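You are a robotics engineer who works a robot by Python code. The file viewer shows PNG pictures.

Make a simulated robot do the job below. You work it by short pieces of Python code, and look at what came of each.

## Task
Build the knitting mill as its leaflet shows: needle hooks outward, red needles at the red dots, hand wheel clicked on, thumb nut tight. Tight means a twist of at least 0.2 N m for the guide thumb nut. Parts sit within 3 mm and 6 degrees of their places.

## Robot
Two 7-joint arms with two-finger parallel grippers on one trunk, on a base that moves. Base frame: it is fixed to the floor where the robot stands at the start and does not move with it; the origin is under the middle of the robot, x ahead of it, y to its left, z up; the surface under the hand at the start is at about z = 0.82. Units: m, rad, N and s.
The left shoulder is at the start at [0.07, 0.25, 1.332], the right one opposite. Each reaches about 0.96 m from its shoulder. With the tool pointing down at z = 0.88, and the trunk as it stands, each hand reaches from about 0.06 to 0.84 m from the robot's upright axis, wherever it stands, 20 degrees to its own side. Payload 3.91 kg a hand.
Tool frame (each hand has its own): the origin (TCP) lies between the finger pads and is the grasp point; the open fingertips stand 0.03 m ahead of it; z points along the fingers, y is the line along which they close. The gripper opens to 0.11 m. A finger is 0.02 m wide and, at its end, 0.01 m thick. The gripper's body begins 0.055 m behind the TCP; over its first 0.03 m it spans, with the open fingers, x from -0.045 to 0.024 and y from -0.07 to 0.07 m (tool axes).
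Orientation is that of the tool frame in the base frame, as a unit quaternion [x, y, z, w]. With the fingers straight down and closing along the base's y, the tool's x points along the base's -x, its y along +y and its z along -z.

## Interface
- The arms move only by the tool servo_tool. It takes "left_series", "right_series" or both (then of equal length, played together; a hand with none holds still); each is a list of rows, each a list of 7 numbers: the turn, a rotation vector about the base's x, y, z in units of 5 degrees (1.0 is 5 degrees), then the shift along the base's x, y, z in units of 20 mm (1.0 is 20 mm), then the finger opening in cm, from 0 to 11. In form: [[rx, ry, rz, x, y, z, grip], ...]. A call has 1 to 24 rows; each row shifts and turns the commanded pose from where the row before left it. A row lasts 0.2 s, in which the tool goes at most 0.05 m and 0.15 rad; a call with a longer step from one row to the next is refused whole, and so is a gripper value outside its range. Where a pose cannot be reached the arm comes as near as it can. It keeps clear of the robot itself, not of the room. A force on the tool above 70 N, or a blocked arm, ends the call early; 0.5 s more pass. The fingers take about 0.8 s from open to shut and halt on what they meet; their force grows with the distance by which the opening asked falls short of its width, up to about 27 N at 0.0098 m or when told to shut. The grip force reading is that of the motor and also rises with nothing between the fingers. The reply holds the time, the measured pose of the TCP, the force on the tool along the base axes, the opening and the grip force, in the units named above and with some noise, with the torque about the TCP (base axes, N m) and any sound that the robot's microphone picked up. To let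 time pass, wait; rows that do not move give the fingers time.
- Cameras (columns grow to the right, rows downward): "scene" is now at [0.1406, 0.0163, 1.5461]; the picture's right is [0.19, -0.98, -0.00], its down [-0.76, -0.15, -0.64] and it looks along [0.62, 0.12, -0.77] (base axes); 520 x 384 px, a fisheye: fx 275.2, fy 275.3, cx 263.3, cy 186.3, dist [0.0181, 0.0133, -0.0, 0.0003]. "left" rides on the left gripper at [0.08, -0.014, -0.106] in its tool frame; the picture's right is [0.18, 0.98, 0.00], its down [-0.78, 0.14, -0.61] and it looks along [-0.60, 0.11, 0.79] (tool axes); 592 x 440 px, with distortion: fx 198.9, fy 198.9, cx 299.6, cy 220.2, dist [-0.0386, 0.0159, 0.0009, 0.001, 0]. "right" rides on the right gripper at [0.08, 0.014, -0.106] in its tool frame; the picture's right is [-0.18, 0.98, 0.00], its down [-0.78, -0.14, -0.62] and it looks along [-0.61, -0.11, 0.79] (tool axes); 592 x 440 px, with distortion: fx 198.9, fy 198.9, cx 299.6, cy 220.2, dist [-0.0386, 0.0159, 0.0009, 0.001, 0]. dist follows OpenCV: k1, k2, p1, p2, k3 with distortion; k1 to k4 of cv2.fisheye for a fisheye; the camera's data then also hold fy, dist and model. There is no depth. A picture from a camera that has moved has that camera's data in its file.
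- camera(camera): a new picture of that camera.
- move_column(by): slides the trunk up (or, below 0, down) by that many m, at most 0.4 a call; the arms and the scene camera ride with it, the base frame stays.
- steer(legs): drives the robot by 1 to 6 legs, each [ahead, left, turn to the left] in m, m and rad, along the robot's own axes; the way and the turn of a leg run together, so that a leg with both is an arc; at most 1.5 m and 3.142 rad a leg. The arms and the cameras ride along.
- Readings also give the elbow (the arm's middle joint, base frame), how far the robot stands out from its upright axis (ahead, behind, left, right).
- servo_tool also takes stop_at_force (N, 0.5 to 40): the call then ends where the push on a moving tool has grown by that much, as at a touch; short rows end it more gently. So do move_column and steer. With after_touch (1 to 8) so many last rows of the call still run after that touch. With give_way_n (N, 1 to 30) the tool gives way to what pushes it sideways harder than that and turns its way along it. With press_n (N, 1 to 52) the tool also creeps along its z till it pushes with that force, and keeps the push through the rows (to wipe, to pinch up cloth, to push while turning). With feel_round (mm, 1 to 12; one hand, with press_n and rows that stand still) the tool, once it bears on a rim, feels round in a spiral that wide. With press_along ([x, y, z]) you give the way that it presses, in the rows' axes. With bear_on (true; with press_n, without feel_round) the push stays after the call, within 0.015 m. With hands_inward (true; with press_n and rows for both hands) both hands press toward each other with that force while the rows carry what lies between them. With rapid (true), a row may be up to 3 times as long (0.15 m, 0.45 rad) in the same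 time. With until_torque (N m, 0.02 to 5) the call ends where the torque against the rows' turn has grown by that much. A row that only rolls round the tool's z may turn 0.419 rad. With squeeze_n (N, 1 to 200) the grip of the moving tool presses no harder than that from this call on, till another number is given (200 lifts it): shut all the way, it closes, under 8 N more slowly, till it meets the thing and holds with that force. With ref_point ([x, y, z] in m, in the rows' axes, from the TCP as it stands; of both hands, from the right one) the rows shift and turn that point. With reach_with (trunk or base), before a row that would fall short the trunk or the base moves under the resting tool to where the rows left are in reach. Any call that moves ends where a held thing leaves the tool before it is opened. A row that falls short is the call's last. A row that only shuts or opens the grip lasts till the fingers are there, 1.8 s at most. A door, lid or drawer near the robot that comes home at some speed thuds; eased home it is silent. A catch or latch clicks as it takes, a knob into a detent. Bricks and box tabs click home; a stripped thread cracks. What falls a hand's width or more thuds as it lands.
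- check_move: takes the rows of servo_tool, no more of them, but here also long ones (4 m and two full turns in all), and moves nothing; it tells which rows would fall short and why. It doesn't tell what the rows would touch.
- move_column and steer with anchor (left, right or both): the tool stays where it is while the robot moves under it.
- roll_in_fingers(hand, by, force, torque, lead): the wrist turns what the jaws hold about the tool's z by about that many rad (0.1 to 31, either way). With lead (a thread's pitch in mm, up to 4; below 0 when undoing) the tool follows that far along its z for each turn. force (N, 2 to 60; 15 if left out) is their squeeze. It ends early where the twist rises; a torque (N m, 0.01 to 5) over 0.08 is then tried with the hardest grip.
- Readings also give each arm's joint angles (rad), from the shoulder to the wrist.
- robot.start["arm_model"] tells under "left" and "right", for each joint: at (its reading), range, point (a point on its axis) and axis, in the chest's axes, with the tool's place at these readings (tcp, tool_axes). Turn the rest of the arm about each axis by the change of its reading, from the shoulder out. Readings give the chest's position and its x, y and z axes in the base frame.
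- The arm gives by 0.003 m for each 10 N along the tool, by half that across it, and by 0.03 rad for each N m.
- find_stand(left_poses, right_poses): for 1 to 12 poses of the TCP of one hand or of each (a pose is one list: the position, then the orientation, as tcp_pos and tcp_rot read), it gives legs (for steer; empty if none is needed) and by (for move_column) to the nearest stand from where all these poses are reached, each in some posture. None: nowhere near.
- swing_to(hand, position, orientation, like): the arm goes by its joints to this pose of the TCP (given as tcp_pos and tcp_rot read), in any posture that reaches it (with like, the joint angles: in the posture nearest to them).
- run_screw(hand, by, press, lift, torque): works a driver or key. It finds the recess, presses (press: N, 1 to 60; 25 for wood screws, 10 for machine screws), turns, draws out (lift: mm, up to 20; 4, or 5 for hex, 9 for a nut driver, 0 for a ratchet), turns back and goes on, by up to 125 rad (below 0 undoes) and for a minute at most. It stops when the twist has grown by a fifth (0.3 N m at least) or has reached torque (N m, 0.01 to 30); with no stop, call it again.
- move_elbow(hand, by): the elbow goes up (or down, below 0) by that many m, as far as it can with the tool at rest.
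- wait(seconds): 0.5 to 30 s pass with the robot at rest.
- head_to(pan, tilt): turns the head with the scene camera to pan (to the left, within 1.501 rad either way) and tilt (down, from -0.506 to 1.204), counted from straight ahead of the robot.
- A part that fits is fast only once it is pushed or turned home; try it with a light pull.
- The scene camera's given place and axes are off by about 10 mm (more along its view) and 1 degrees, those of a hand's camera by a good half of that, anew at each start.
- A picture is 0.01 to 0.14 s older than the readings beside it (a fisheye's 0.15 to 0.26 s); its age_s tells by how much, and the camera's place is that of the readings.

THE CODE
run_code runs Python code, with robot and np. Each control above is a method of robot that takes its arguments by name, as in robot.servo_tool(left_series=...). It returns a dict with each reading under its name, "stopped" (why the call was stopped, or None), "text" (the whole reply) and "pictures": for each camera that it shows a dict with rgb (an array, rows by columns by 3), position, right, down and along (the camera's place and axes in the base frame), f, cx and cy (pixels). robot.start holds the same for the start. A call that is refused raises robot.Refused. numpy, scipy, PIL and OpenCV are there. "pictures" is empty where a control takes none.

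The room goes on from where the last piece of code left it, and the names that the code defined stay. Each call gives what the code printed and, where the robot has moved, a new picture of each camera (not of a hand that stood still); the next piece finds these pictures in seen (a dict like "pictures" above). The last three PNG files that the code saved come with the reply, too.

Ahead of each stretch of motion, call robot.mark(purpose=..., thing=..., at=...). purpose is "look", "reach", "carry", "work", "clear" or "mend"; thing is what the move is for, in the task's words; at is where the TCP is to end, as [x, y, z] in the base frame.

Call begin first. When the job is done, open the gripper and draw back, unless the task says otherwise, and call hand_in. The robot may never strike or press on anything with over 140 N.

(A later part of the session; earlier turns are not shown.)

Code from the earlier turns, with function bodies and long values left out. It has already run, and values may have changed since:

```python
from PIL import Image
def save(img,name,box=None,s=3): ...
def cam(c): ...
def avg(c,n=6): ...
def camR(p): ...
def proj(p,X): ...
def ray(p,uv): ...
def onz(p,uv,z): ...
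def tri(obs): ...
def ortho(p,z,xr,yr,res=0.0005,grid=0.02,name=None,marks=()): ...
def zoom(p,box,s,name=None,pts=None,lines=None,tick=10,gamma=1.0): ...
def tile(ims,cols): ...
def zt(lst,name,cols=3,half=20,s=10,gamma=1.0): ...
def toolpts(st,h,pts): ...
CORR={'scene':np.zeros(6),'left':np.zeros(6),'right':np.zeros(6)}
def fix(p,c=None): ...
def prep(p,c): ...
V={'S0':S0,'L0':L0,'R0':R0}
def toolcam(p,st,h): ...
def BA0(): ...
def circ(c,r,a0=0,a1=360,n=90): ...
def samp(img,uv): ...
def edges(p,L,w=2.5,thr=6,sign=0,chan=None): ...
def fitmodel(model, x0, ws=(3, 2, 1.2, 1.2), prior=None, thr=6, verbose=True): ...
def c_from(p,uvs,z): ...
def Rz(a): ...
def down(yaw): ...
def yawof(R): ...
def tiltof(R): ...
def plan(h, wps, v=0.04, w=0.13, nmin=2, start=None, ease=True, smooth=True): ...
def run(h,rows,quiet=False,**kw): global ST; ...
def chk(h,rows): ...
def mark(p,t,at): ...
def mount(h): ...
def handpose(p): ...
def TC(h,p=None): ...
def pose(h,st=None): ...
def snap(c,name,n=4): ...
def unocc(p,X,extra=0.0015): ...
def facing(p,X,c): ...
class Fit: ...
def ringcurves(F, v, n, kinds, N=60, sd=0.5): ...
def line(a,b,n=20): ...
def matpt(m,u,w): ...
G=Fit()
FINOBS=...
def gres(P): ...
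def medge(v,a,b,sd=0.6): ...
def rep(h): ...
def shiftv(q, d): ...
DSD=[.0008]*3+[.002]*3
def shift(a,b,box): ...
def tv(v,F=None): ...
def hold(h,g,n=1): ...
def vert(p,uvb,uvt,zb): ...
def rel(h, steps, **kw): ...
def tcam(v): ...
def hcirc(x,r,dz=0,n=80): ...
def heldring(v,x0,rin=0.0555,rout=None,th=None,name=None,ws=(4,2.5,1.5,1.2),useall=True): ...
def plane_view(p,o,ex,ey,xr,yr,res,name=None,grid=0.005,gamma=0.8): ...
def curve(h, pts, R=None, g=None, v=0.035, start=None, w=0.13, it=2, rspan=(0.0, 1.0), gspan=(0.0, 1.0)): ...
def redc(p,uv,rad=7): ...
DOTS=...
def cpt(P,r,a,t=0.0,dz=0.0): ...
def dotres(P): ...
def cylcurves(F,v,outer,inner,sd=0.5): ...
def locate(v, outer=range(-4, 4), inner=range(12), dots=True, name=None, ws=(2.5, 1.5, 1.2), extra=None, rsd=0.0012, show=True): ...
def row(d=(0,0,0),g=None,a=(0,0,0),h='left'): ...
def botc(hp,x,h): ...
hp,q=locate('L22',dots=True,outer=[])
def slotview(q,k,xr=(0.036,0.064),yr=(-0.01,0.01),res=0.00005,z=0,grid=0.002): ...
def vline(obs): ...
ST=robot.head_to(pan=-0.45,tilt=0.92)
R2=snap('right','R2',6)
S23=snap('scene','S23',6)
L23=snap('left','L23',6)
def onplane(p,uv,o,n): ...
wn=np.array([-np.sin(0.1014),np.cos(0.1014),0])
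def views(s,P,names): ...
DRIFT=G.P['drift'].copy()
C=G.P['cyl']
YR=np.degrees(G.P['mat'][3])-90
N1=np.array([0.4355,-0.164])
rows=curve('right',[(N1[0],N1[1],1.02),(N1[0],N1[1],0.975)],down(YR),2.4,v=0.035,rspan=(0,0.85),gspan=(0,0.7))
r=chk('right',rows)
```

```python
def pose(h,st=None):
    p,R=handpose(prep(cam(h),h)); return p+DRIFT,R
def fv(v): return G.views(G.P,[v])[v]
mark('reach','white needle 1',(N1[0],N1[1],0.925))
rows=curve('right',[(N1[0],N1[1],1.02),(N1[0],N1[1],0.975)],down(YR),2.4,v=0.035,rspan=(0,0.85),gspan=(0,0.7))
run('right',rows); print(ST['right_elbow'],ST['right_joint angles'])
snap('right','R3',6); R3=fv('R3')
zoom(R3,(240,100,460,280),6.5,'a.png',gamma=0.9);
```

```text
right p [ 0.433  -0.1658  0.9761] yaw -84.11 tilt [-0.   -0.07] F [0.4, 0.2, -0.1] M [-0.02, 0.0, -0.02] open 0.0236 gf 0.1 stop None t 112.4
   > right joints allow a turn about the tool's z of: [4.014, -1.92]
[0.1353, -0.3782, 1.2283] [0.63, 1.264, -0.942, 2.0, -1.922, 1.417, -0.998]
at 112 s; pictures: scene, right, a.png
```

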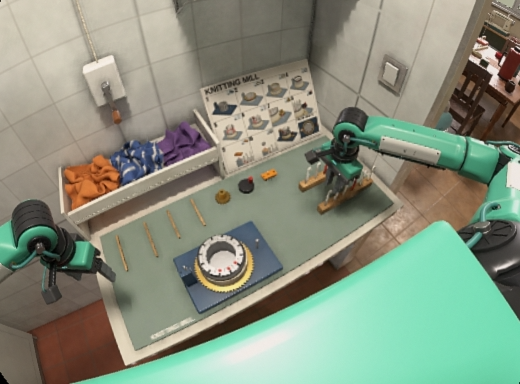

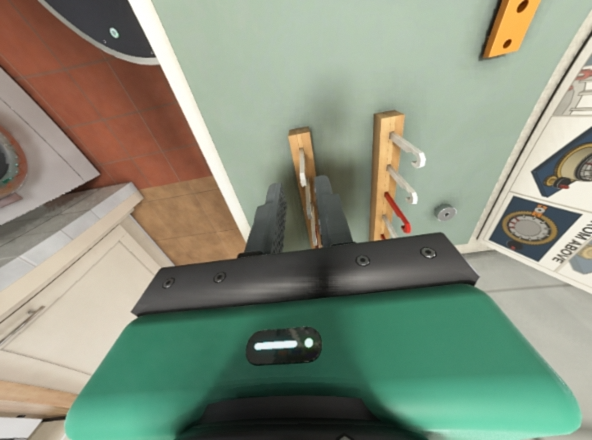

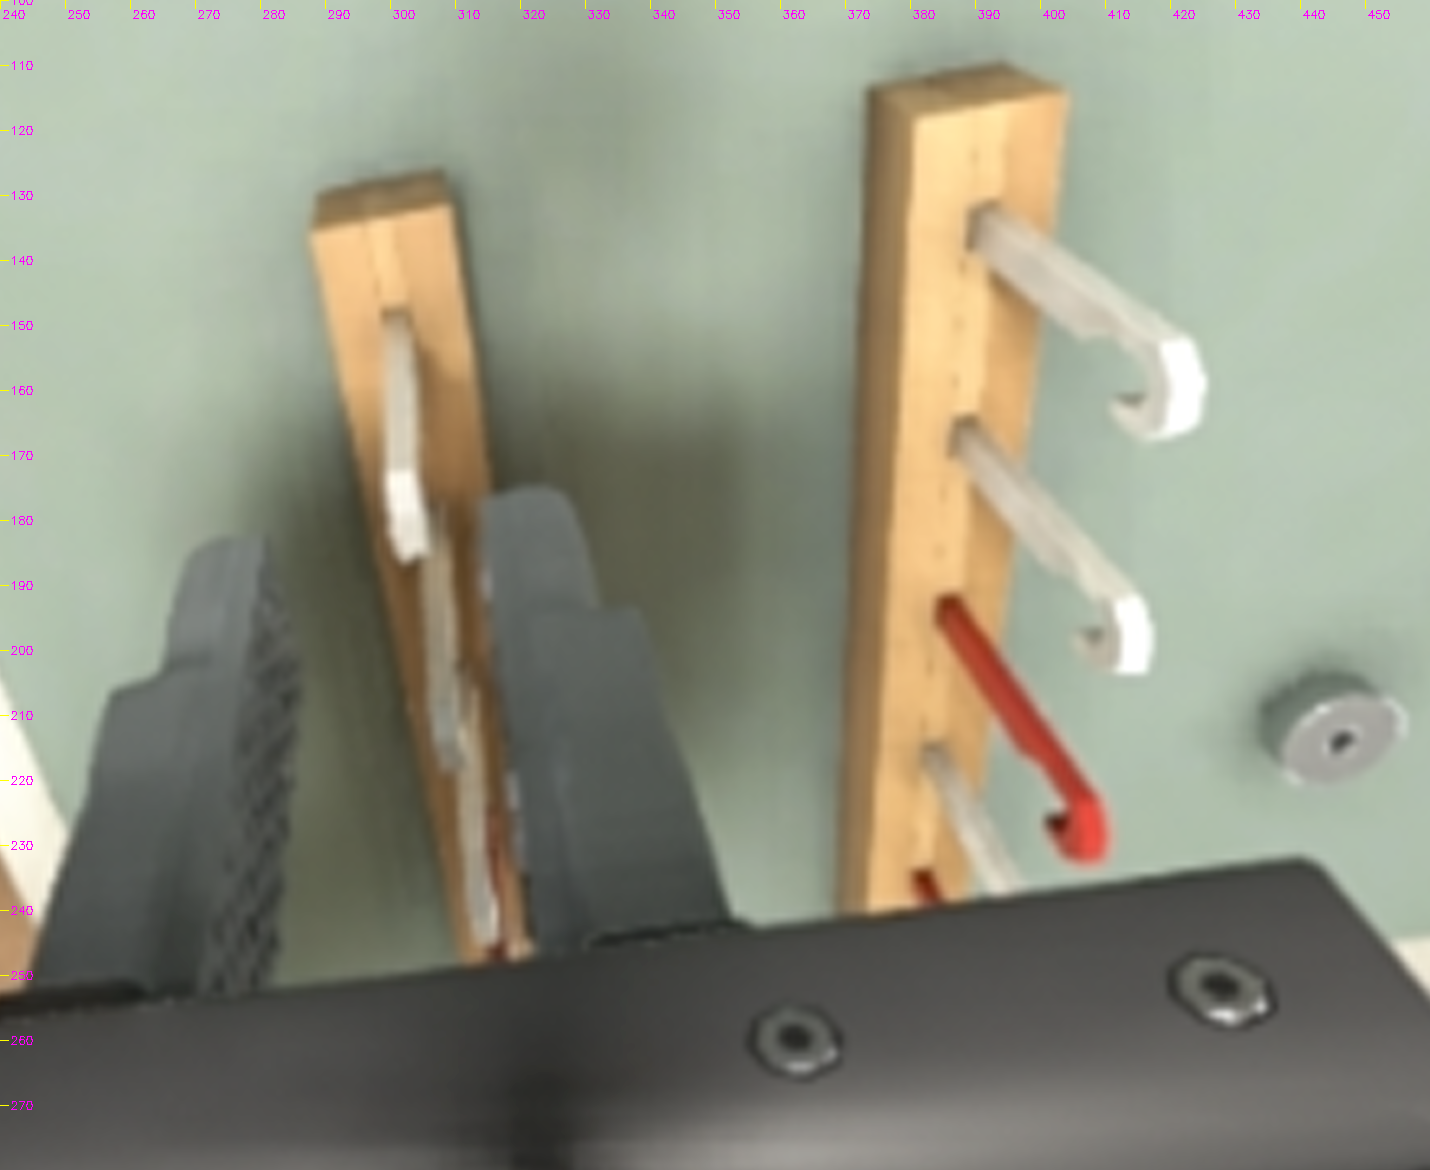

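```python
G.add('d_R3',np.zeros(6),DSD); G.add('d_L8b',np.zeros(1),[1])
# rack: start point of near centre line (x,y), top z, yaw, width, length, far offset (across, along)
G.add('rk',[0.434,-0.143,0.855,0.1014,0.025,0.228,0.1,0.0])
def rpt(P,i,s,t=0.0,z=0.0):
    k=P['rk']; ex=np.array([np.cos(k[3]),np.sin(k[3]),0]); es=np.array([np.sin(k[3]),-np.cos(k[3]),0])
    return k[:3]+ex*(t+i*k[6])+es*(s+i*k[7])+[0,0,z]
RO=[('R3',0,0,-1,(287.7,135.7)),('R3',0,0,1,(309.3,131.2)),('R3',1,0,-1,(380.7,118.2)),('R3',1,0,1,(404.3,114)),
('R0',0,0,-1,(349.5,99.3)),('R0',0,0,1,(351.7,114.5)),('R0',1,0,-1,(357,156.7)),('R0',1,0,1,(358,167.5)),('R0',0,1,-1,(225.5,139.5)),('R0',1,1,-1,(248.7,185.7)),('R0',1,1,1,(252.5,194.5)),
('L8',0,0,1,(15.5,151.7)),('L8',1,0,-1,(62.5,205.7)),('L8',1,0,1,(73,218.7)),('R2',1,1,-1,(153.5,212.5)),('R2',0,1,-1,(119.3,175.5)),('R2',1,0,1,(243.5,198))]
def rres(P):
    F=G.views(P,{o[0] for o in RO}); return np.concatenate([(proj(F[v],rpt(P,i,e*P['rk'][5],s*P['rk'][4]/2))-uv)/0.5 for v,i,e,s,uv in RO])
G.ex.append(rres)
G.pts['nut']['R3']=np.array((446.5,214.2)); G.pts['nut']['L8']=np.array((16.3,248.5))
FINOBS.append(('right',0.0236,[(280.7,182.5),(286,202),(314,176),(316.5,197)]))
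G.solve(ws=(1.2,),show=False)
for n in('c_right','fin','rk','d_R3','drift','nut'): print(n,G.P[n],np.round(G.sd[n]*1000,2))
print(np.round(rres(G.P)*0.5,1))
for k in CORR: CORR[k]=G.P['c_'+k].copy()
DRIFT=G.P['drift'].copy(); R3=fv('R3')
k=G.P['rk']; es=np.array([np.sin(k[3]),-np.cos(k[3]),0]); ex=np.array([np.cos(k[3]),np.sin(k[3]),0])
a=plane_view(R3,rpt(G.P,1,0,-0.002),es,(0,0,-1),(0.005,0.12),(-0.08,0.005),0.0001)
Image.fromarray(a).save('a.png')
ortho(R3,k[2],(0.41,0.56),(-0.30,-0.12),0.00015,0.01,'b.png');
```

```text
c_right [ 0.0001  0.0036  0.0021 -0.0043 -0.0001  0.0034] [0.25 0.41 0.92 1.92 1.57 1.39]
fin [0.0092 0.03   0.0009] [0.22 0.4  0.23]
rk [ 0.4351 -0.1459  0.8552  0.1011  0.0237  0.2268  0.0997  0.0001] [0.85 0.73 1.2  3.37 0.41 0.91 0.48 0.49]
d_R3 [ 0.0009  0.0005 -0.0002  0.0006 -0.0001 -0.0003] [0.98 0.83 0.72 2.05 1.91 1.8 ]
drift [-0.0006 -0.0004 -0.    ] [0.9  0.91 0.65]
nut [ 0.6504 -0.2828  0.8419] [1.28 1.29 1.45]
[ 0.2 -0.2 -0.1  0.2  0.4 -0.1 -0.  -0.1  0.1  0.  -0.2  0.  -0.4 -0.4 -0.1 -0.1  0.1 -0.2 -0.1 -0.1  0.8  0.4  0.1 -0.  -0.2 -0.   0.   0.  -0.6  0.2 -0.2
  0.   0.1 -0.6]
at 112 s; pictures: a.png, b.png
```

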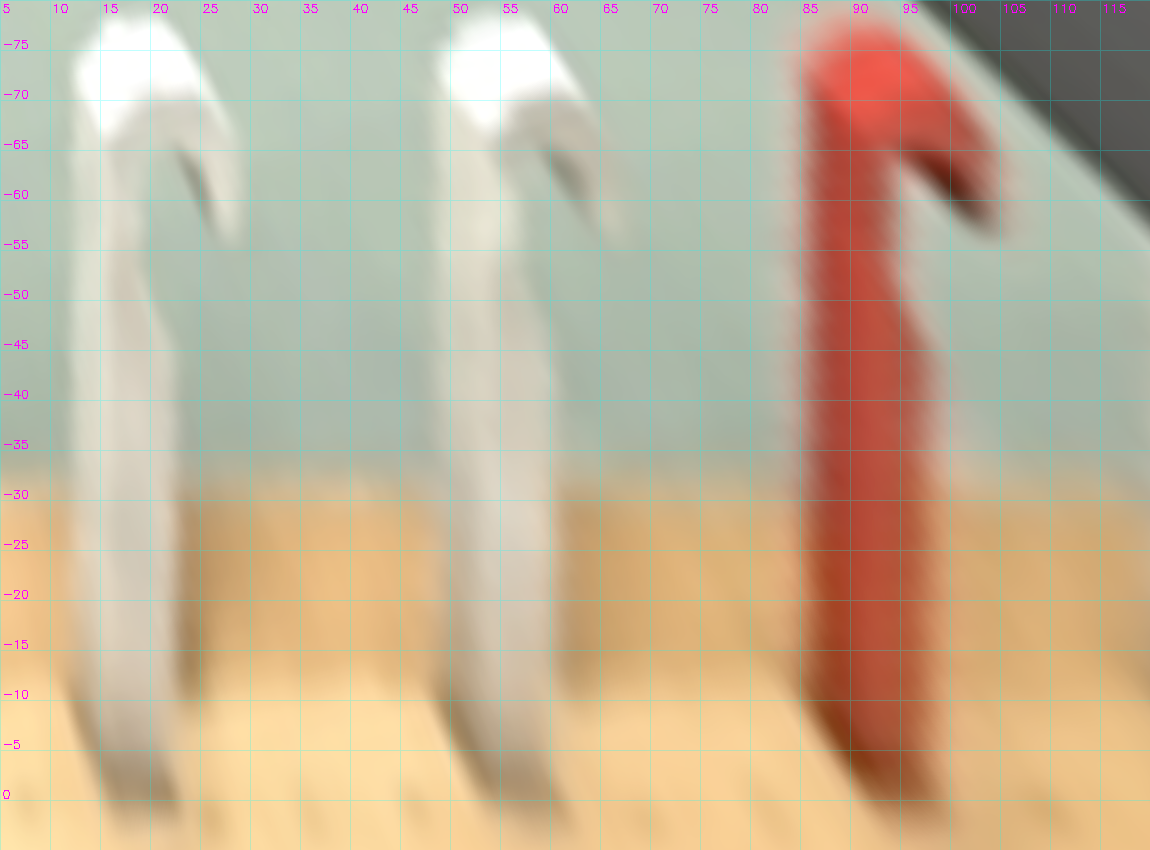

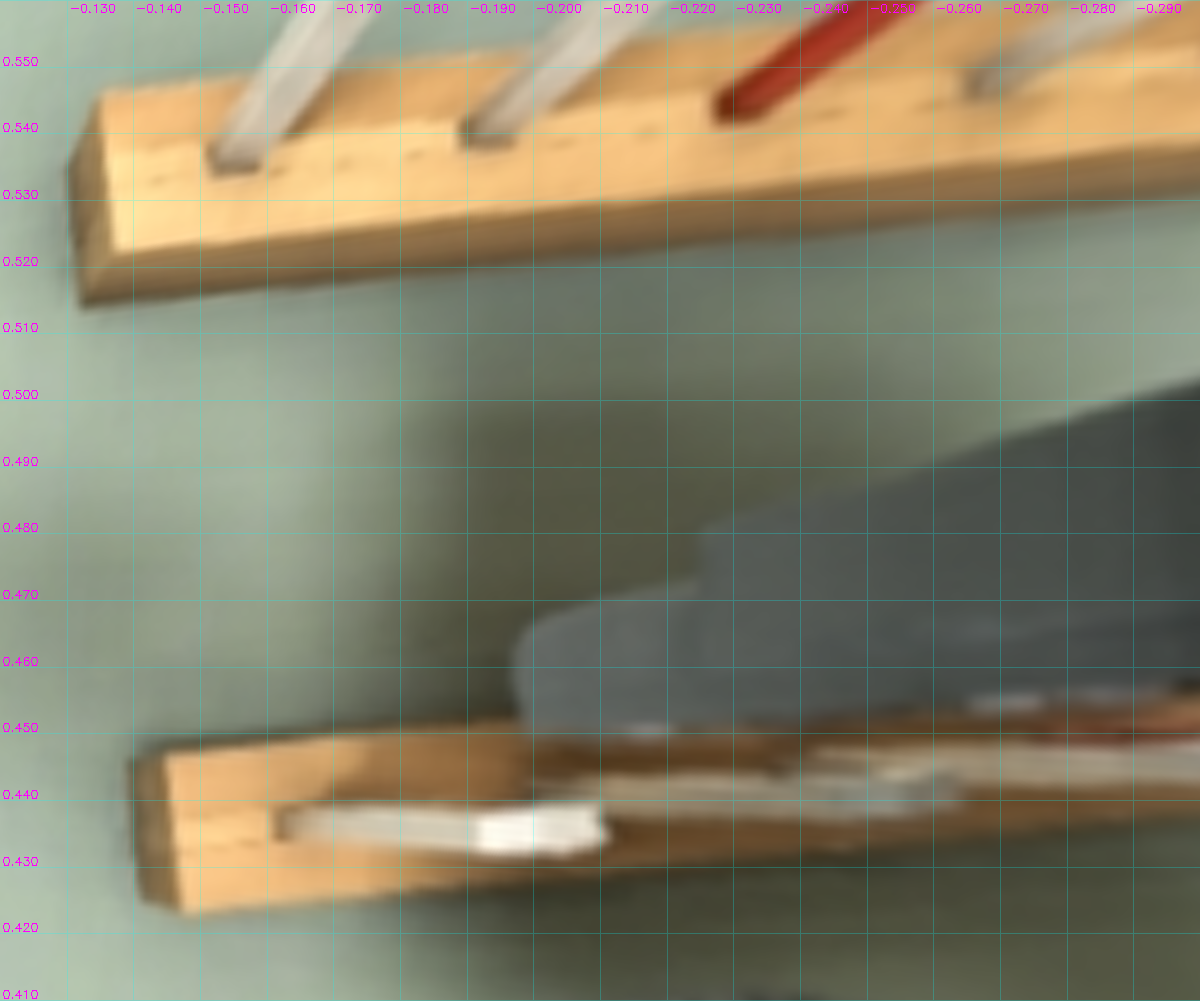

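```python
hp=handpose(R3); print(hp[0])
def npos(i,j): return rpt(G.P,i,0.0189+0.0378*j)
ZG=0.927
t=npos(0,0); t[2]=ZG; print(t)
run('right',curve('right',[(t[0],t[1],0.965),t],down(YR),1.8,v=0.018,start=hp))
snap('right','R4',4); R4=fv('R4')
def rackl(P):
    o=[]
    for i in(0,1):
        w=P['rk'][4]/2;Lr=P['rk'][5]; o.append(np.array([rpt(P,i,s,t) for s,t in[(0,-w),(0,w),(Lr,w),(Lr,-w),(0,-w)]]))
    return [np.concatenate([line(a,b) for a,b in zip(q[:-1],q[1:])]) for q in o]
zoom(R4,(240,100,480,280),6,'a.png',gamma=0.9,lines=rackl(G.P));
```

```text
[ 0.4344 -0.1649  0.9759]
[ 0.437  -0.1647  0.927 ]
right p [ 0.4355 -0.164   0.9286] yaw -84.10 tilt [0.18 0.29] F [-0.2, -0.2, -0.6] M [0.01, -0.01, -0.02] open 0.0184 gf 0.0 stop None t 113.9
   > right joints allow a turn about the tool's z of: [4.538, -1.92]
at 114 s; pictures: scene, right, a.png
```

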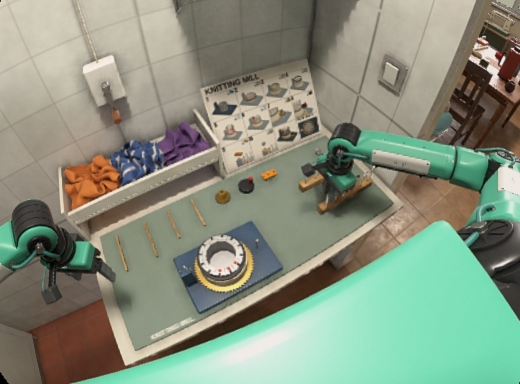

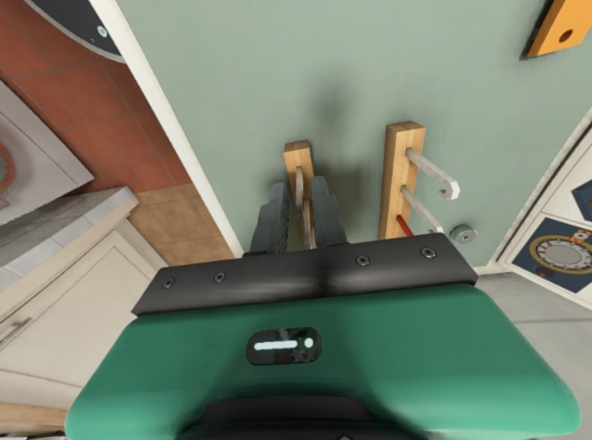

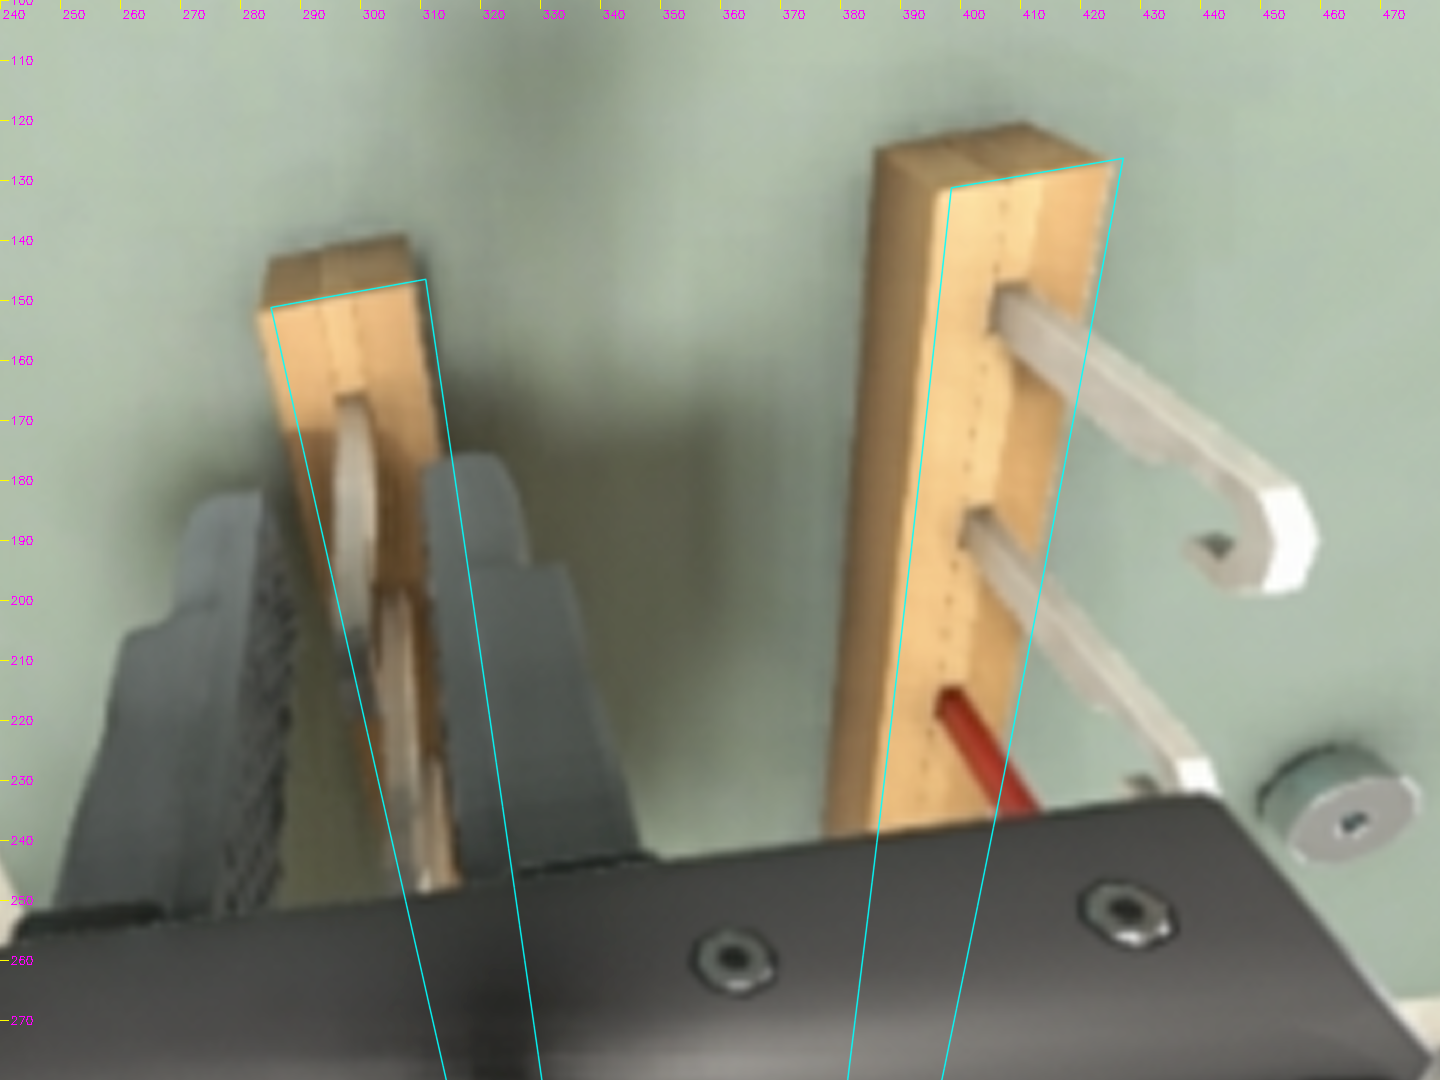

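```python
def rackcurves(F,v,s0,s1,racks=(0,1),holes=(),sd=0.5):
    ss=np.arange(max(s0,0.004),min(s1,0.223),0.004)
    for i in racks:
        for sg in(-1,1): F.cv.append(dict(v=v,n='r%d%+d'%(i,sg),sd=sd,thr=5,f=lambda P,i=i,sg=sg:np.array([rpt(P,i,s,sg*P['rk'][4]/2) for s in ss]),chan=(1.2,0,0)if False else None))
        if s0<0.004: F.cv.append(dict(v=v,n='e%d'%i,sd=sd,thr=5,f=lambda P,i=i:np.array([rpt(P,i,0,t) for t in np.linspace(-.009,.009,8)])))
    for i,j in holes: F.cv.append(dict(v=v,n='h%d%d'%(i,j),sd=sd,thr=5,sign=0,f=lambda P,i=i,j=j:np.array([rpt(P,i,0.0189+0.0378*j-HB,t) for t in np.linspace(-.001,.001,3)])))
HB=0.0041
def rlocate(v,i,j,name=None,init=None,show=True):
    F=Fit(); F.add('rk',G.P['rk']); F.fixed.add('rk')
    F.add('d_'+v,np.zeros(6),[.003]*3+[.0012,.0012,.003])
    if init is not None: F.P['d_'+v][:3]=init-handpose(fv(v))[0]
    s=0.0189+0.0378*j
    rackcurves(F,v,s-0.105,s+0.07,holes=[(a,b) for a in(0,1) for b in range(6) if j-2<=b<=j+1] if j>=2 else ())
    F.solve(ws=(3,2,1.2),show=False); q=F.views(F.P,[v])[v]; hp=handpose(q)
    if show: print(v,'hand',hp[0],'yaw %.2f'%yawof(hp[1]),np.round(tiltof(hp[1])[:2],2),'d mm',np.round(F.P['d_'+v]*1000,1),'+-',np.round(F.sd['d_'+v][:3]*1000,2),'med %.2f'%np.median(abs(F.sol.fun)),len(F.sol.fun))
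    if name: F.draw(v,(140,20,480,270),4,name)
    return hp,q
hp,q=rlocate('R4',0,0,'a.png',init=t)
G.add('d_R4',np.zeros(6),[.0012]*3+[.002]*3); G.P['d_R4'][:3]=hp[0]-handpose(R4)[0]
rackcurves(G,'R4',0,0.09); rackcurves(G,'R3',0,0.12); rackcurves(G,'R0',0,0.23,sd=0.8)
G.pts['nut']['R4']=np.array((465.5,237))
FINOBS.append(('right',0.0184,[(283.8,181.8),(289.3,202),(310.7,176.8),(313.5,197)]))
G.solve(ws=(1.5,1.2),show=False)
for n in('c_right','fin','rk','d_R3','d_R4','drift','nut'): print(n,G.P[n],np.round(G.sd[n]*1000,2))
for k in CORR: CORR[k]=G.P['c_'+k].copy()
DRIFT=G.P['drift'].copy(); hp=handpose(fv('R4')); print(hp[0],handpose(fv('R3'))[0],'needle in tool',(npos(0,0)-hp[0])@hp[1])
```

```text
R4 hand [ 0.4376 -0.1638  0.9275] yaw -84.13 [0.17 0.3 ] d mm [ 2.1  0.2 -1.1 -0.1  0.1 -0.7] +- [0.14 0.19 0.29] med 0.32 84
c_right [ 0.0001  0.0036  0.0018 -0.0046 -0.0001  0.0035] [0.24 0.4  0.8  1.78 1.51 1.35]
fin [0.0092 0.03   0.001 ] [0.2  0.4  0.18]
rk [ 0.4347 -0.1459  0.8556  0.1013  0.0241  0.2266  0.0998  0.    ] [0.74 0.64 1.07 1.88 0.12 0.89 0.3  0.2 ]
d_R3 [ 0.0004  0.0005 -0.0001  0.0007  0.0002  0.0002] [0.75 0.68 0.58 2.   1.86 1.45]
d_R4 [ 0.0013  0.0002 -0.0005 -0.0004 -0.0002 -0.0002] [0.77 0.68 0.61 1.92 1.85 1.49]
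drift [-0.0004 -0.0004 -0.0001] [0.86 0.83 0.59]
nut [ 0.6501 -0.2827  0.8422] [1.22 1.21 1.31]
[ 0.437  -0.1637  0.928 ] [ 0.4342 -0.1649  0.9759] needle in tool [-0.0012 -0.0002  0.0724]
at 114 s; pictures: a.png
```

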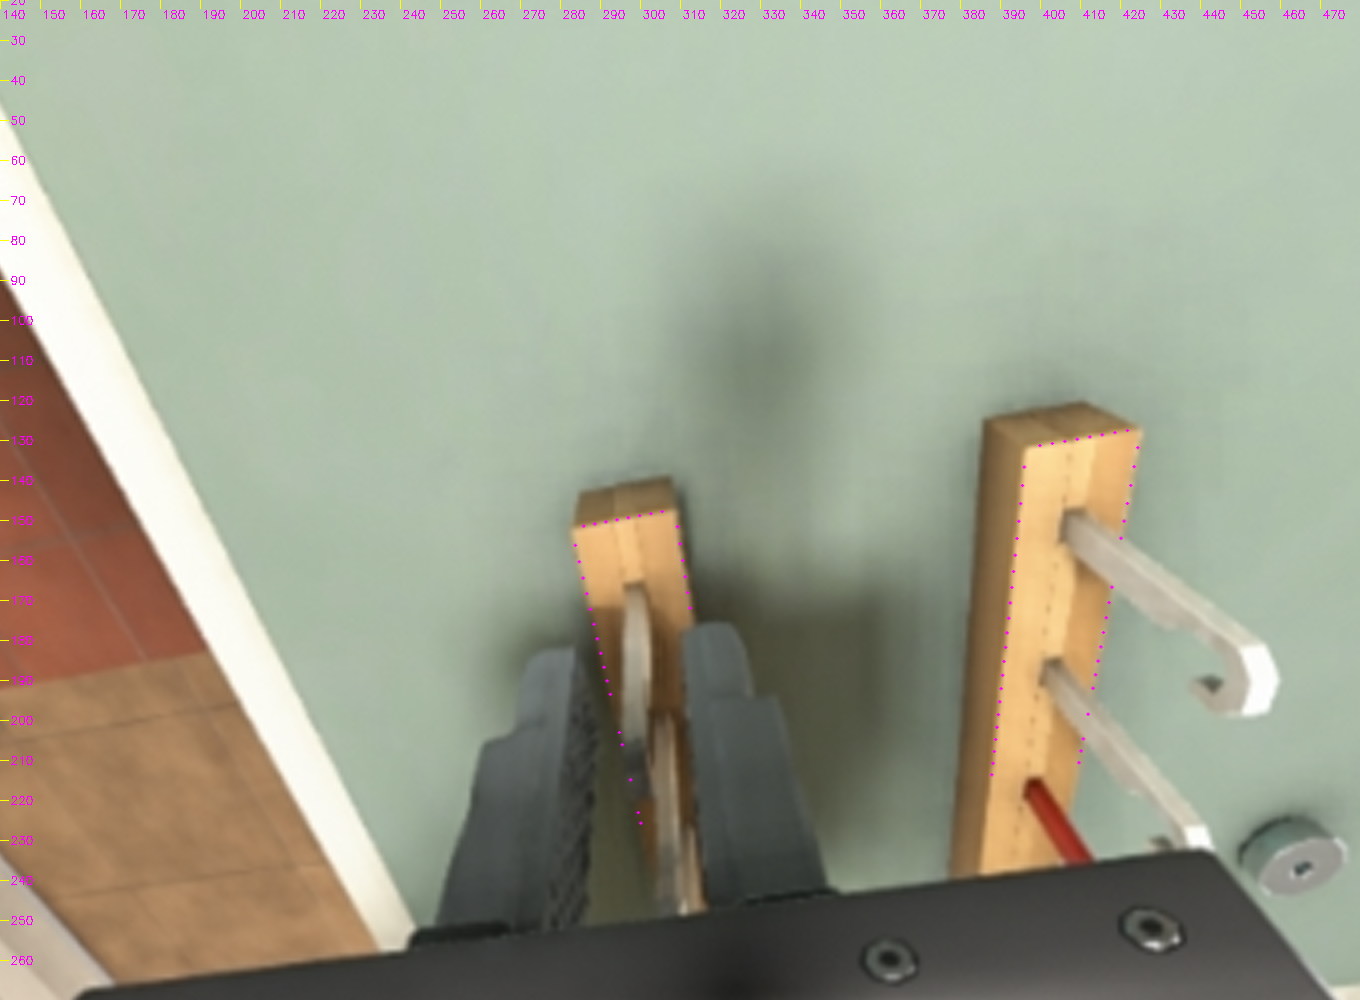

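```python
run('right',[row(g=0,h='right')],squeeze_n=14)
snap('right','R5',4); hp,q=rlocate('R5',0,0,init=hp[0]); NT=(npos(0,0)-hp[0])@hp[1]; print(NT)
mark('carry','white needle 1',(0.3968,0.131,0.95))
run('right',plan('right',[(hp[0]+[0,0,0.045],None,None)],v=0.015,start=hp))
snap('right','R6',6); snap('scene','S24',6)
a=zoom(V['R5'],(270,135,330,245),10); b=zoom(V['R6'],(270,135,330,245),10); Image.fromarray(tile([a,b],2)).save('a.png')
zoom(V['S24'],(290,140,390,230),10,'b.png');
```

```text
right p [ 0.4361 -0.1639  0.9286] yaw -84.08 tilt [0.13 0.31] F [-0.22, 0.17, 0.33] M [0.01, 0.04, -0.02] open 0.0039 gf 14.2 stop None t 115.3
   > right joints allow a turn about the tool's z of: [4.538, -1.92]
R5 hand [ 0.4375 -0.1638  0.928 ] yaw -84.11 [0.13 0.31] d mm [ 1.4  0.1 -0.6 -0.1 -0.1 -0.4] +- [0.16 0.2  0.34] med 0.21 73
[-0.001  -0.0006  0.0724]
right p [ 0.4352 -0.1648  0.9727] yaw -84.14 tilt [0.06 0.19] F [-0.3, 0.7, 0.6] M [-0.03, 0.0, 0.0] open 0.0039 gf 13.7 stop None t 116.7
   > right joints allow a turn about the tool's z of: [4.014, -1.92]
at 117 s; pictures: scene, right, a.png, b.png
```

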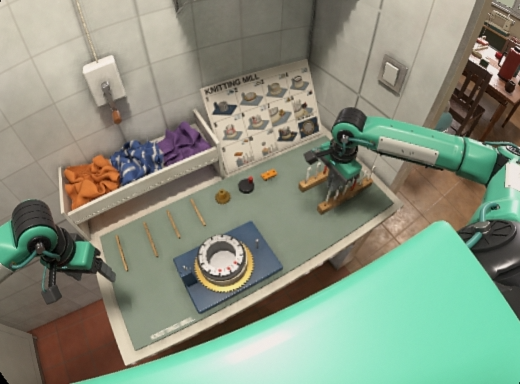

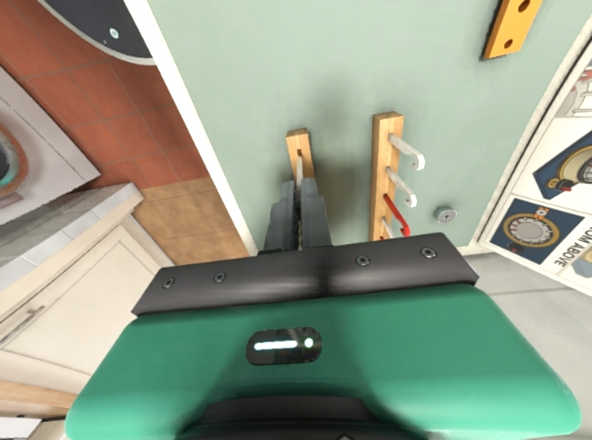

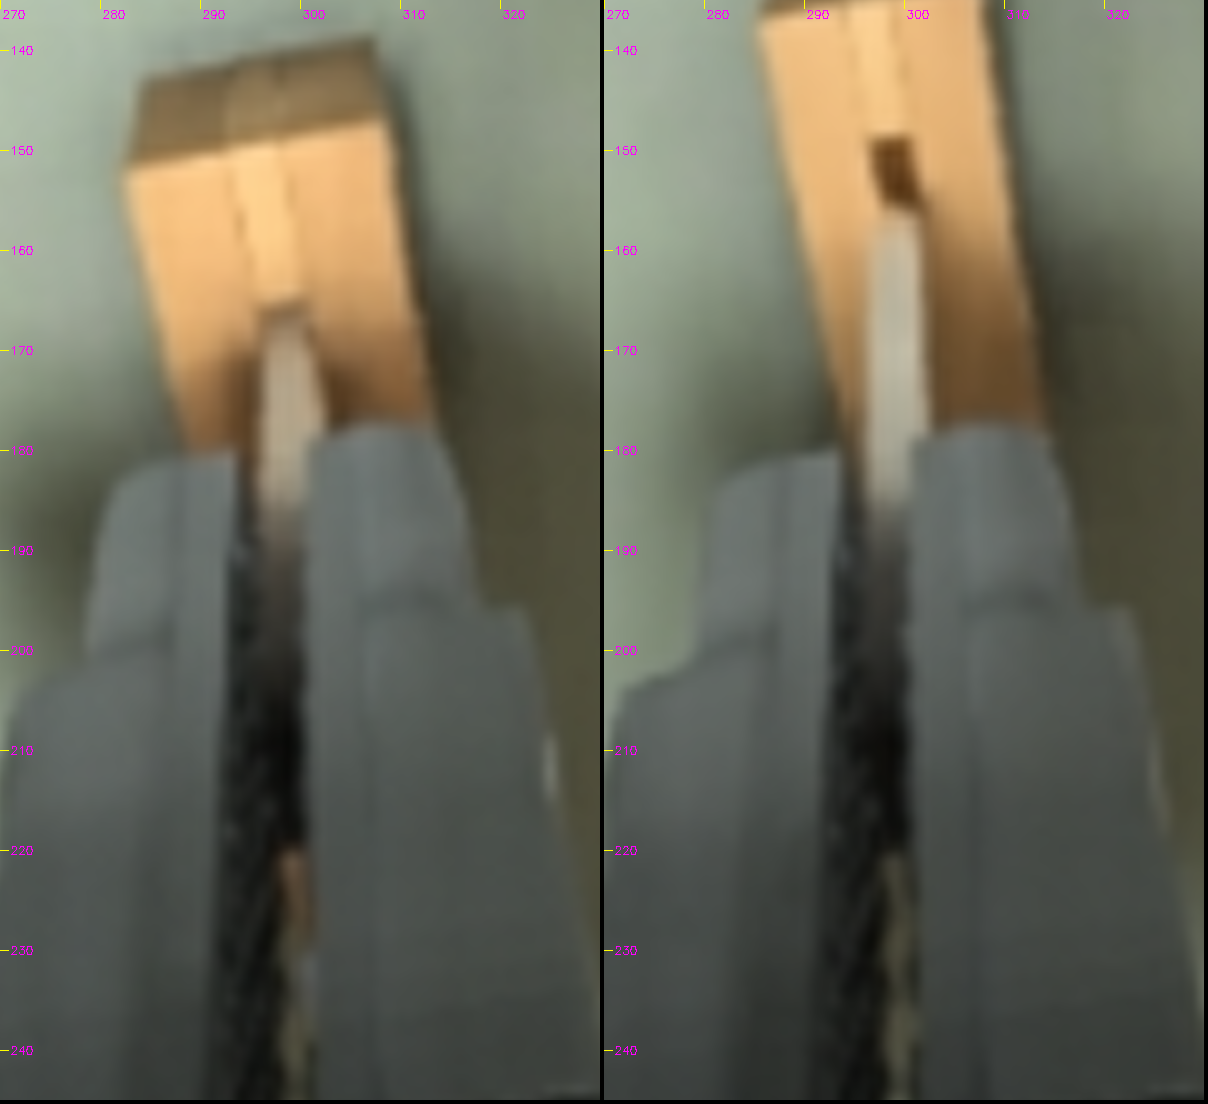

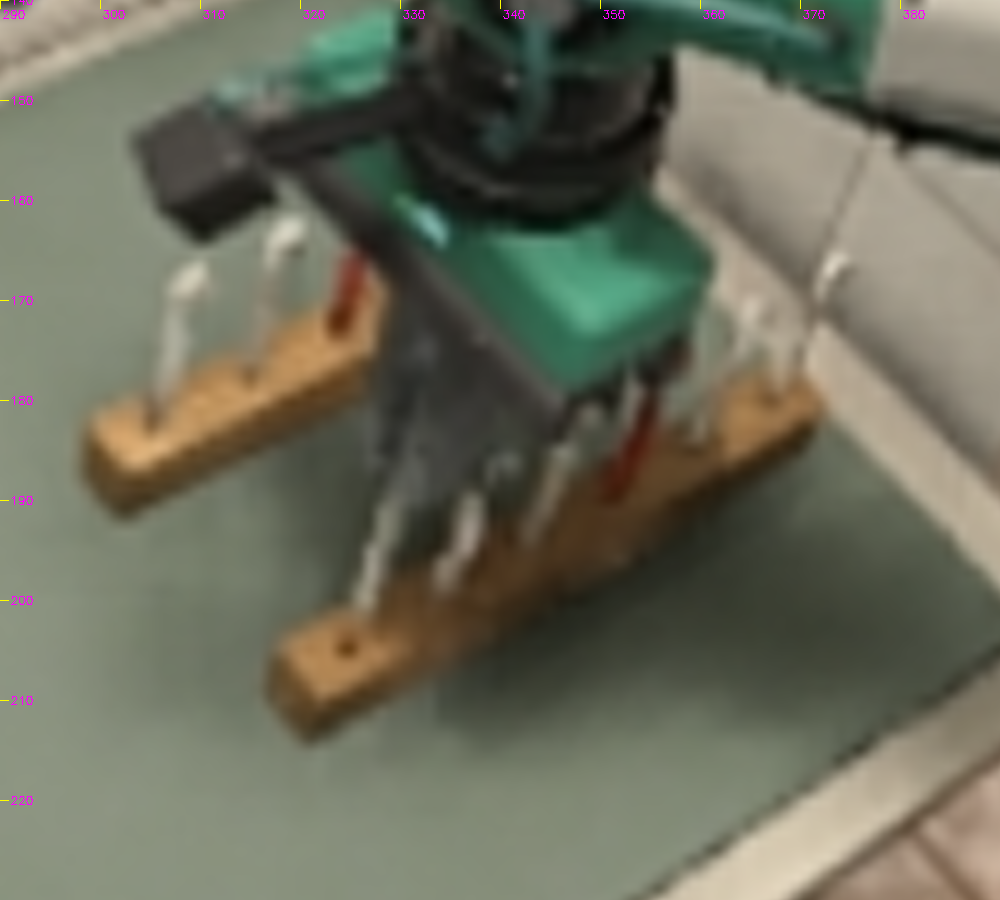

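```python
T=tcam('R6'); tip=onplane(T,(299.2,155.7),(NT[0]+0.0035,0,0),(1,0,0)); print('tip',tip,'length',tip[2]-(0.928-0.9255))
print('top',onplane(T,(298.5,220.2),(NT[0]-0.004,0,0),(1,0,0)))
hp6,q=rlocate('R6',0,0,init=hp[0]+[0,0,0.045])
def slotyaw(k):
    y=np.degrees(G.P['cy2'][0])+30*k
    return y if k<=2 else y-360
RS=0.0510
def slotpose(k,tipz,nt,r=RS):
    R=down(slotyaw(k)); p=cpt(G.P,r,30*k); p[2]=tipz
    return p-R@np.array(nt),R
nt=np.array([NT[0],0,tip[2]])
p,R=slotpose(9,C[2]+0.012,nt); print(p)
rows=curve('right',[hp6[0]+[0,0.005,0.06],(p[0],p[1],1.06),p],R,v=0.035,start=hp6); print(len(rows)); chk('right',rows)
run('right',rows)
snap('right','R7',6); snap('left','L24',6)
zoom(fv('R7'),(220,0,400,230),5,'a.png',lines=[circ(C[:3],0.0545)]); zoom(fv('L24'),(0,100,160,250),7,'b.png');
```

```text
tip [0.0025 0.0003 0.0977] length 0.09515445503955705
top [-0.005  -0.0016 -0.0016]
R6 hand [ 0.4371 -0.1645  0.9728] yaw -84.10 [0.06 0.19] d mm [ 1.8  0.3  0.1 -0.1 -0.1  0.7] +- [0.19 0.23 0.39] med 0.22 85
[0.3959 0.1318 1.0264]
13
every row is in reach
right p [0.3926 0.1336 1.0272] yaw -84.66 tilt [0.28 0.11] F [0.0, -0.6, 0.2] M [0.01, 0.02, -0.01] open 0.0039 gf 13.3 stop None t 119.7
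   > right joints allow a turn about the tool's z of: [3.316, -2.793]
at 120 s; pictures: scene, right, a.png, b.png
```

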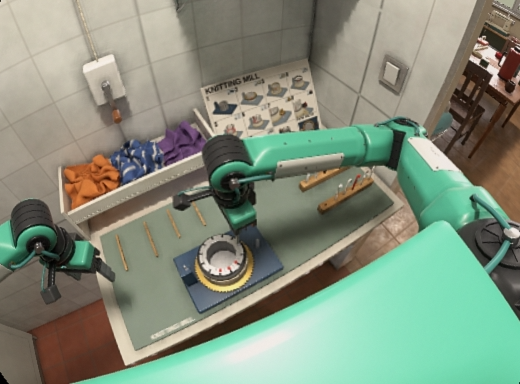

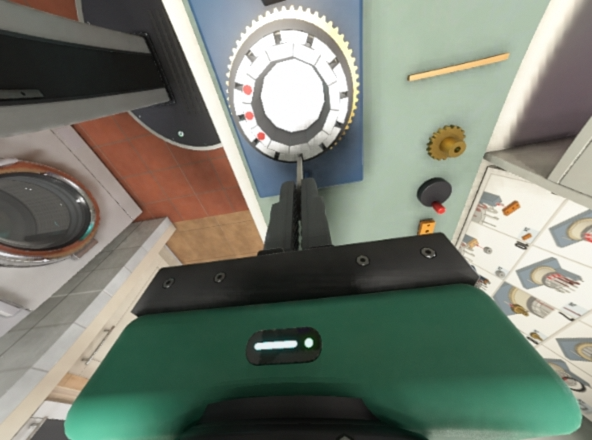

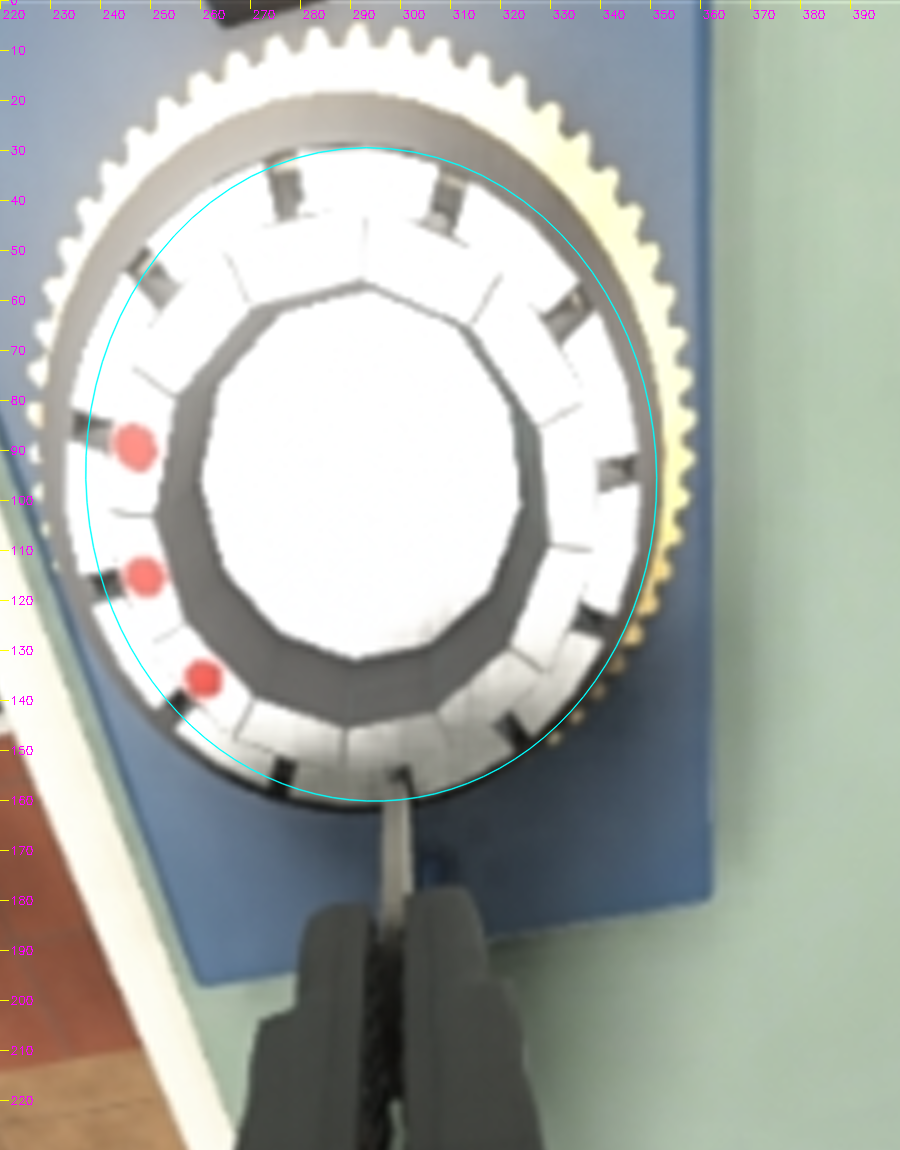

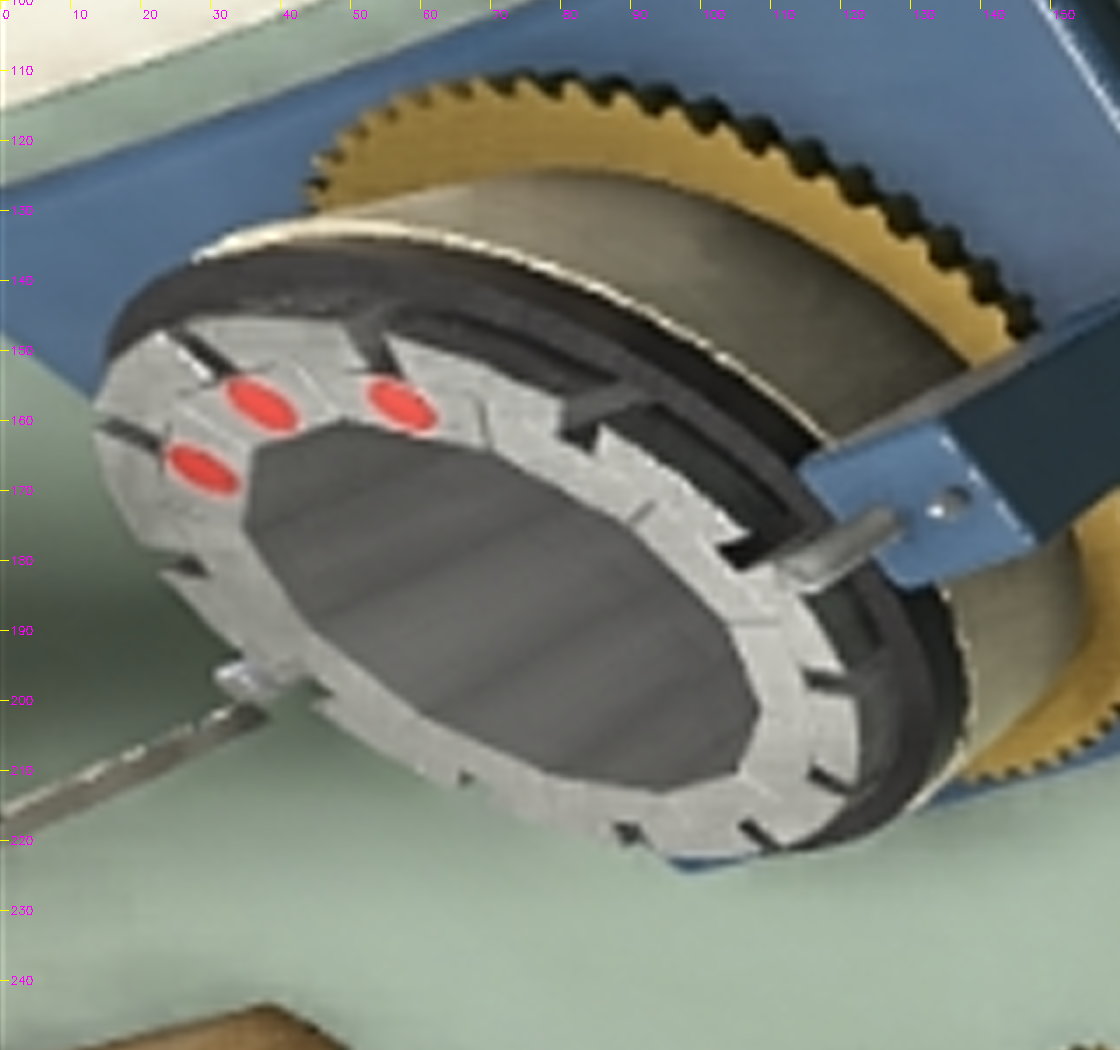

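```python
PLACED=[]
def raybox(p,X,o,Rm,lo,hi):
    oo=(p['position']-o)@Rm; D=(X-o)@Rm-oo
    t1=(np.array(lo)-oo)/(D+1e-12);t2=(np.array(hi)-oo)/(D+1e-12); tn=np.minimum(t1,t2).max(1); tf=np.maximum(t1,t2).min(1)
    return (tn<tf)&(tn<1)&(tf>0)
def clearof(p,X,held=True,m=0.0018,placed=None):
    ok=np.ones(len(X),bool)
    for k in (PLACED if placed is None else placed):
        Rm=Rz(np.degrees(G.P['cy2'][0])+30*k)
        ok&=~raybox(p,X,G.P['cyl'][:3],Rm,(0.047-m,-0.002-m,-0.002),(0.055+m,0.002+m,0.037))
        ok&=~raybox(p,X,G.P['cyl'][:3],Rm,(0.047-m,-0.002-m,0.02),(0.061+m,0.002+m,0.037))
    if held and p['cam']=='right':
        t,R=handpose(p); ok&=~raybox(p,X,t,R,(-0.006-m,-0.002-m,0),(0.005+m,0.002+m,0.1+m))
    return ok
def cylcurves2(F,v,held=True,sd=0.5,placed=None):
    pl=list(PLACED if placed is None else placed); m=lambda p,X,P:clearof(p,X,held,placed=pl); b='b_'+v
    F.add(b,[0.0],[0.0004])
    for k in range(12):
        F.cv.append(dict(v=v,n='i',sd=sd,m=m,sign=1,thr=12,f=lambda P,k=k:np.array([cpt(P,P['cy2'][2]-P[b][0],30*k,t) for t in(-.006,-.003,0,.003,.006)]),orient=(k,'i')))
        F.cv.append(dict(v=v,n='o',sd=sd*1.4,m=m,sign=-1,thr=15,f=lambda P,k=k:np.array([cpt(P,P['cyl'][4]+P[b][0],30*k+a) for a in(8,12,18,22)])))
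        for sg in(-1,1): F.cv.append(dict(v=v,n='s',sd=sd,m=m,sign=-sg,thr=15,f=lambda P,k=k,sg=sg:np.array([cpt(P,r,30*k,sg*(0.0026-P[b][0])) for r in(.049,.051,.053)])))
def clocate(v,init=None,name=None,held=True,show=True,yaw0=None):
    F=Fit()
    for n in('cyl','cy2'): F.add(n,G.P[n]); F.fixed.add(n)
    d='d_'+v; F.add(d,np.zeros(6),[.005]*3+[.0015,.0015,.008])
    if init is not None: F.P[d][:3]=init-handpose(fv(v))[0]
    p=F.views(F.P,[v])[v]; X=np.array([cpt(G.P,G.P['cy2'][1],a,0,0.0002) for a in(150,180,210)])
    ok=unocc(p,X,0.004)&clearof(p,X,held,0.0045); X=X[ok]; D=[]
    for u in proj(p,X):
        u=redc(p,u,8); D.append(redc(p,u,7))
    if len(X):
        F.ex.append(lambda P:((proj(F.views(P,[v])[v],X)-D)/0.3).ravel())
        if len(X)>=2:
            F0=Fit(); F0.P=dict(F.P); F0.fixed=set(F.fixed); F0.pr={d:(F.P[d].copy(),np.array([.004,.004,.0005,.0005,.0005,.002]))}; F0.ex=F.ex; F0.solve(ws=(1,),show=False); F.P[d]=F0.P[d]
    cylcurves2(F,v,held)
    F.solve(ws=(2.2,1.5,1.2),show=False); q=F.views(F.P,[v])[v]; hp=handpose(q)
    if show: print(v,'hand',hp[0],'yaw %.2f'%yawof(hp[1]),np.round(tiltof(hp[1])[:2],2),'d',np.round(F.P[d]*1000,1),'+-',np.round(F.sd[d][:3]*1000,2),'b',np.round(F.P['b_'+v]*1000,2),'med %.2f'%np.median(abs(F.sol.fun)),len(F.sol.fun),'dots',len(X))
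    if name:
        c=proj(q,G.P['cyl'][:3]); F.draw(v,(int(c[0])-85,int(c[1])-85,int(c[0])+85,int(c[1])+100),6,name)
    return hp,q
hp,q=clocate('R7',init=p,name='a.png')
def inslot(k,X): return (np.asarray(X)-G.P['cyl'][:3])@Rz(np.degrees(G.P['cy2'][0])+30*k)
print('tip r,t,z',inslot(9,hp[0]+hp[1]@nt))
hl,ql=clocate('L24',held=False)
tipw=hp[0]+hp[1]@nt
box=np.array([hp[0]+hp[1]@(nt+[a,b,c]) for a,b,c in[(.0035,.002,-.06),(.0035,.002,0),(.0035,-.002,0),(.0035,-.002,-.06),(.0035,-.002,0),(-.0035,-.002,0),(-.0035,-.002,-.06)]])
zoom(ql,(0,180,70,230),16,'b.png',lines=[box]);
```

```text
R7 hand [0.3954 0.1334 1.0277] yaw -84.75 [0.28 0.1 ] d [ 2.8 -0.2  0.5  0.1 -0.1 -1.6] +- [0.19 0.18 0.27] b [0.04] med 0.20 186 dots 3
tip r,t,z [ 0.0489 -0.0005  0.0122]
L24 hand [0.4004 0.4699 1.0405] yaw -20.13 [-0.05 -0.13] d [ 1.8  1.   1.1  0.3  1.2 -0.6] +- [0.67 0.54 0.64] b [0.02] med 0.21 184 dots 3
at 120 s; pictures: a.png, b.png
```

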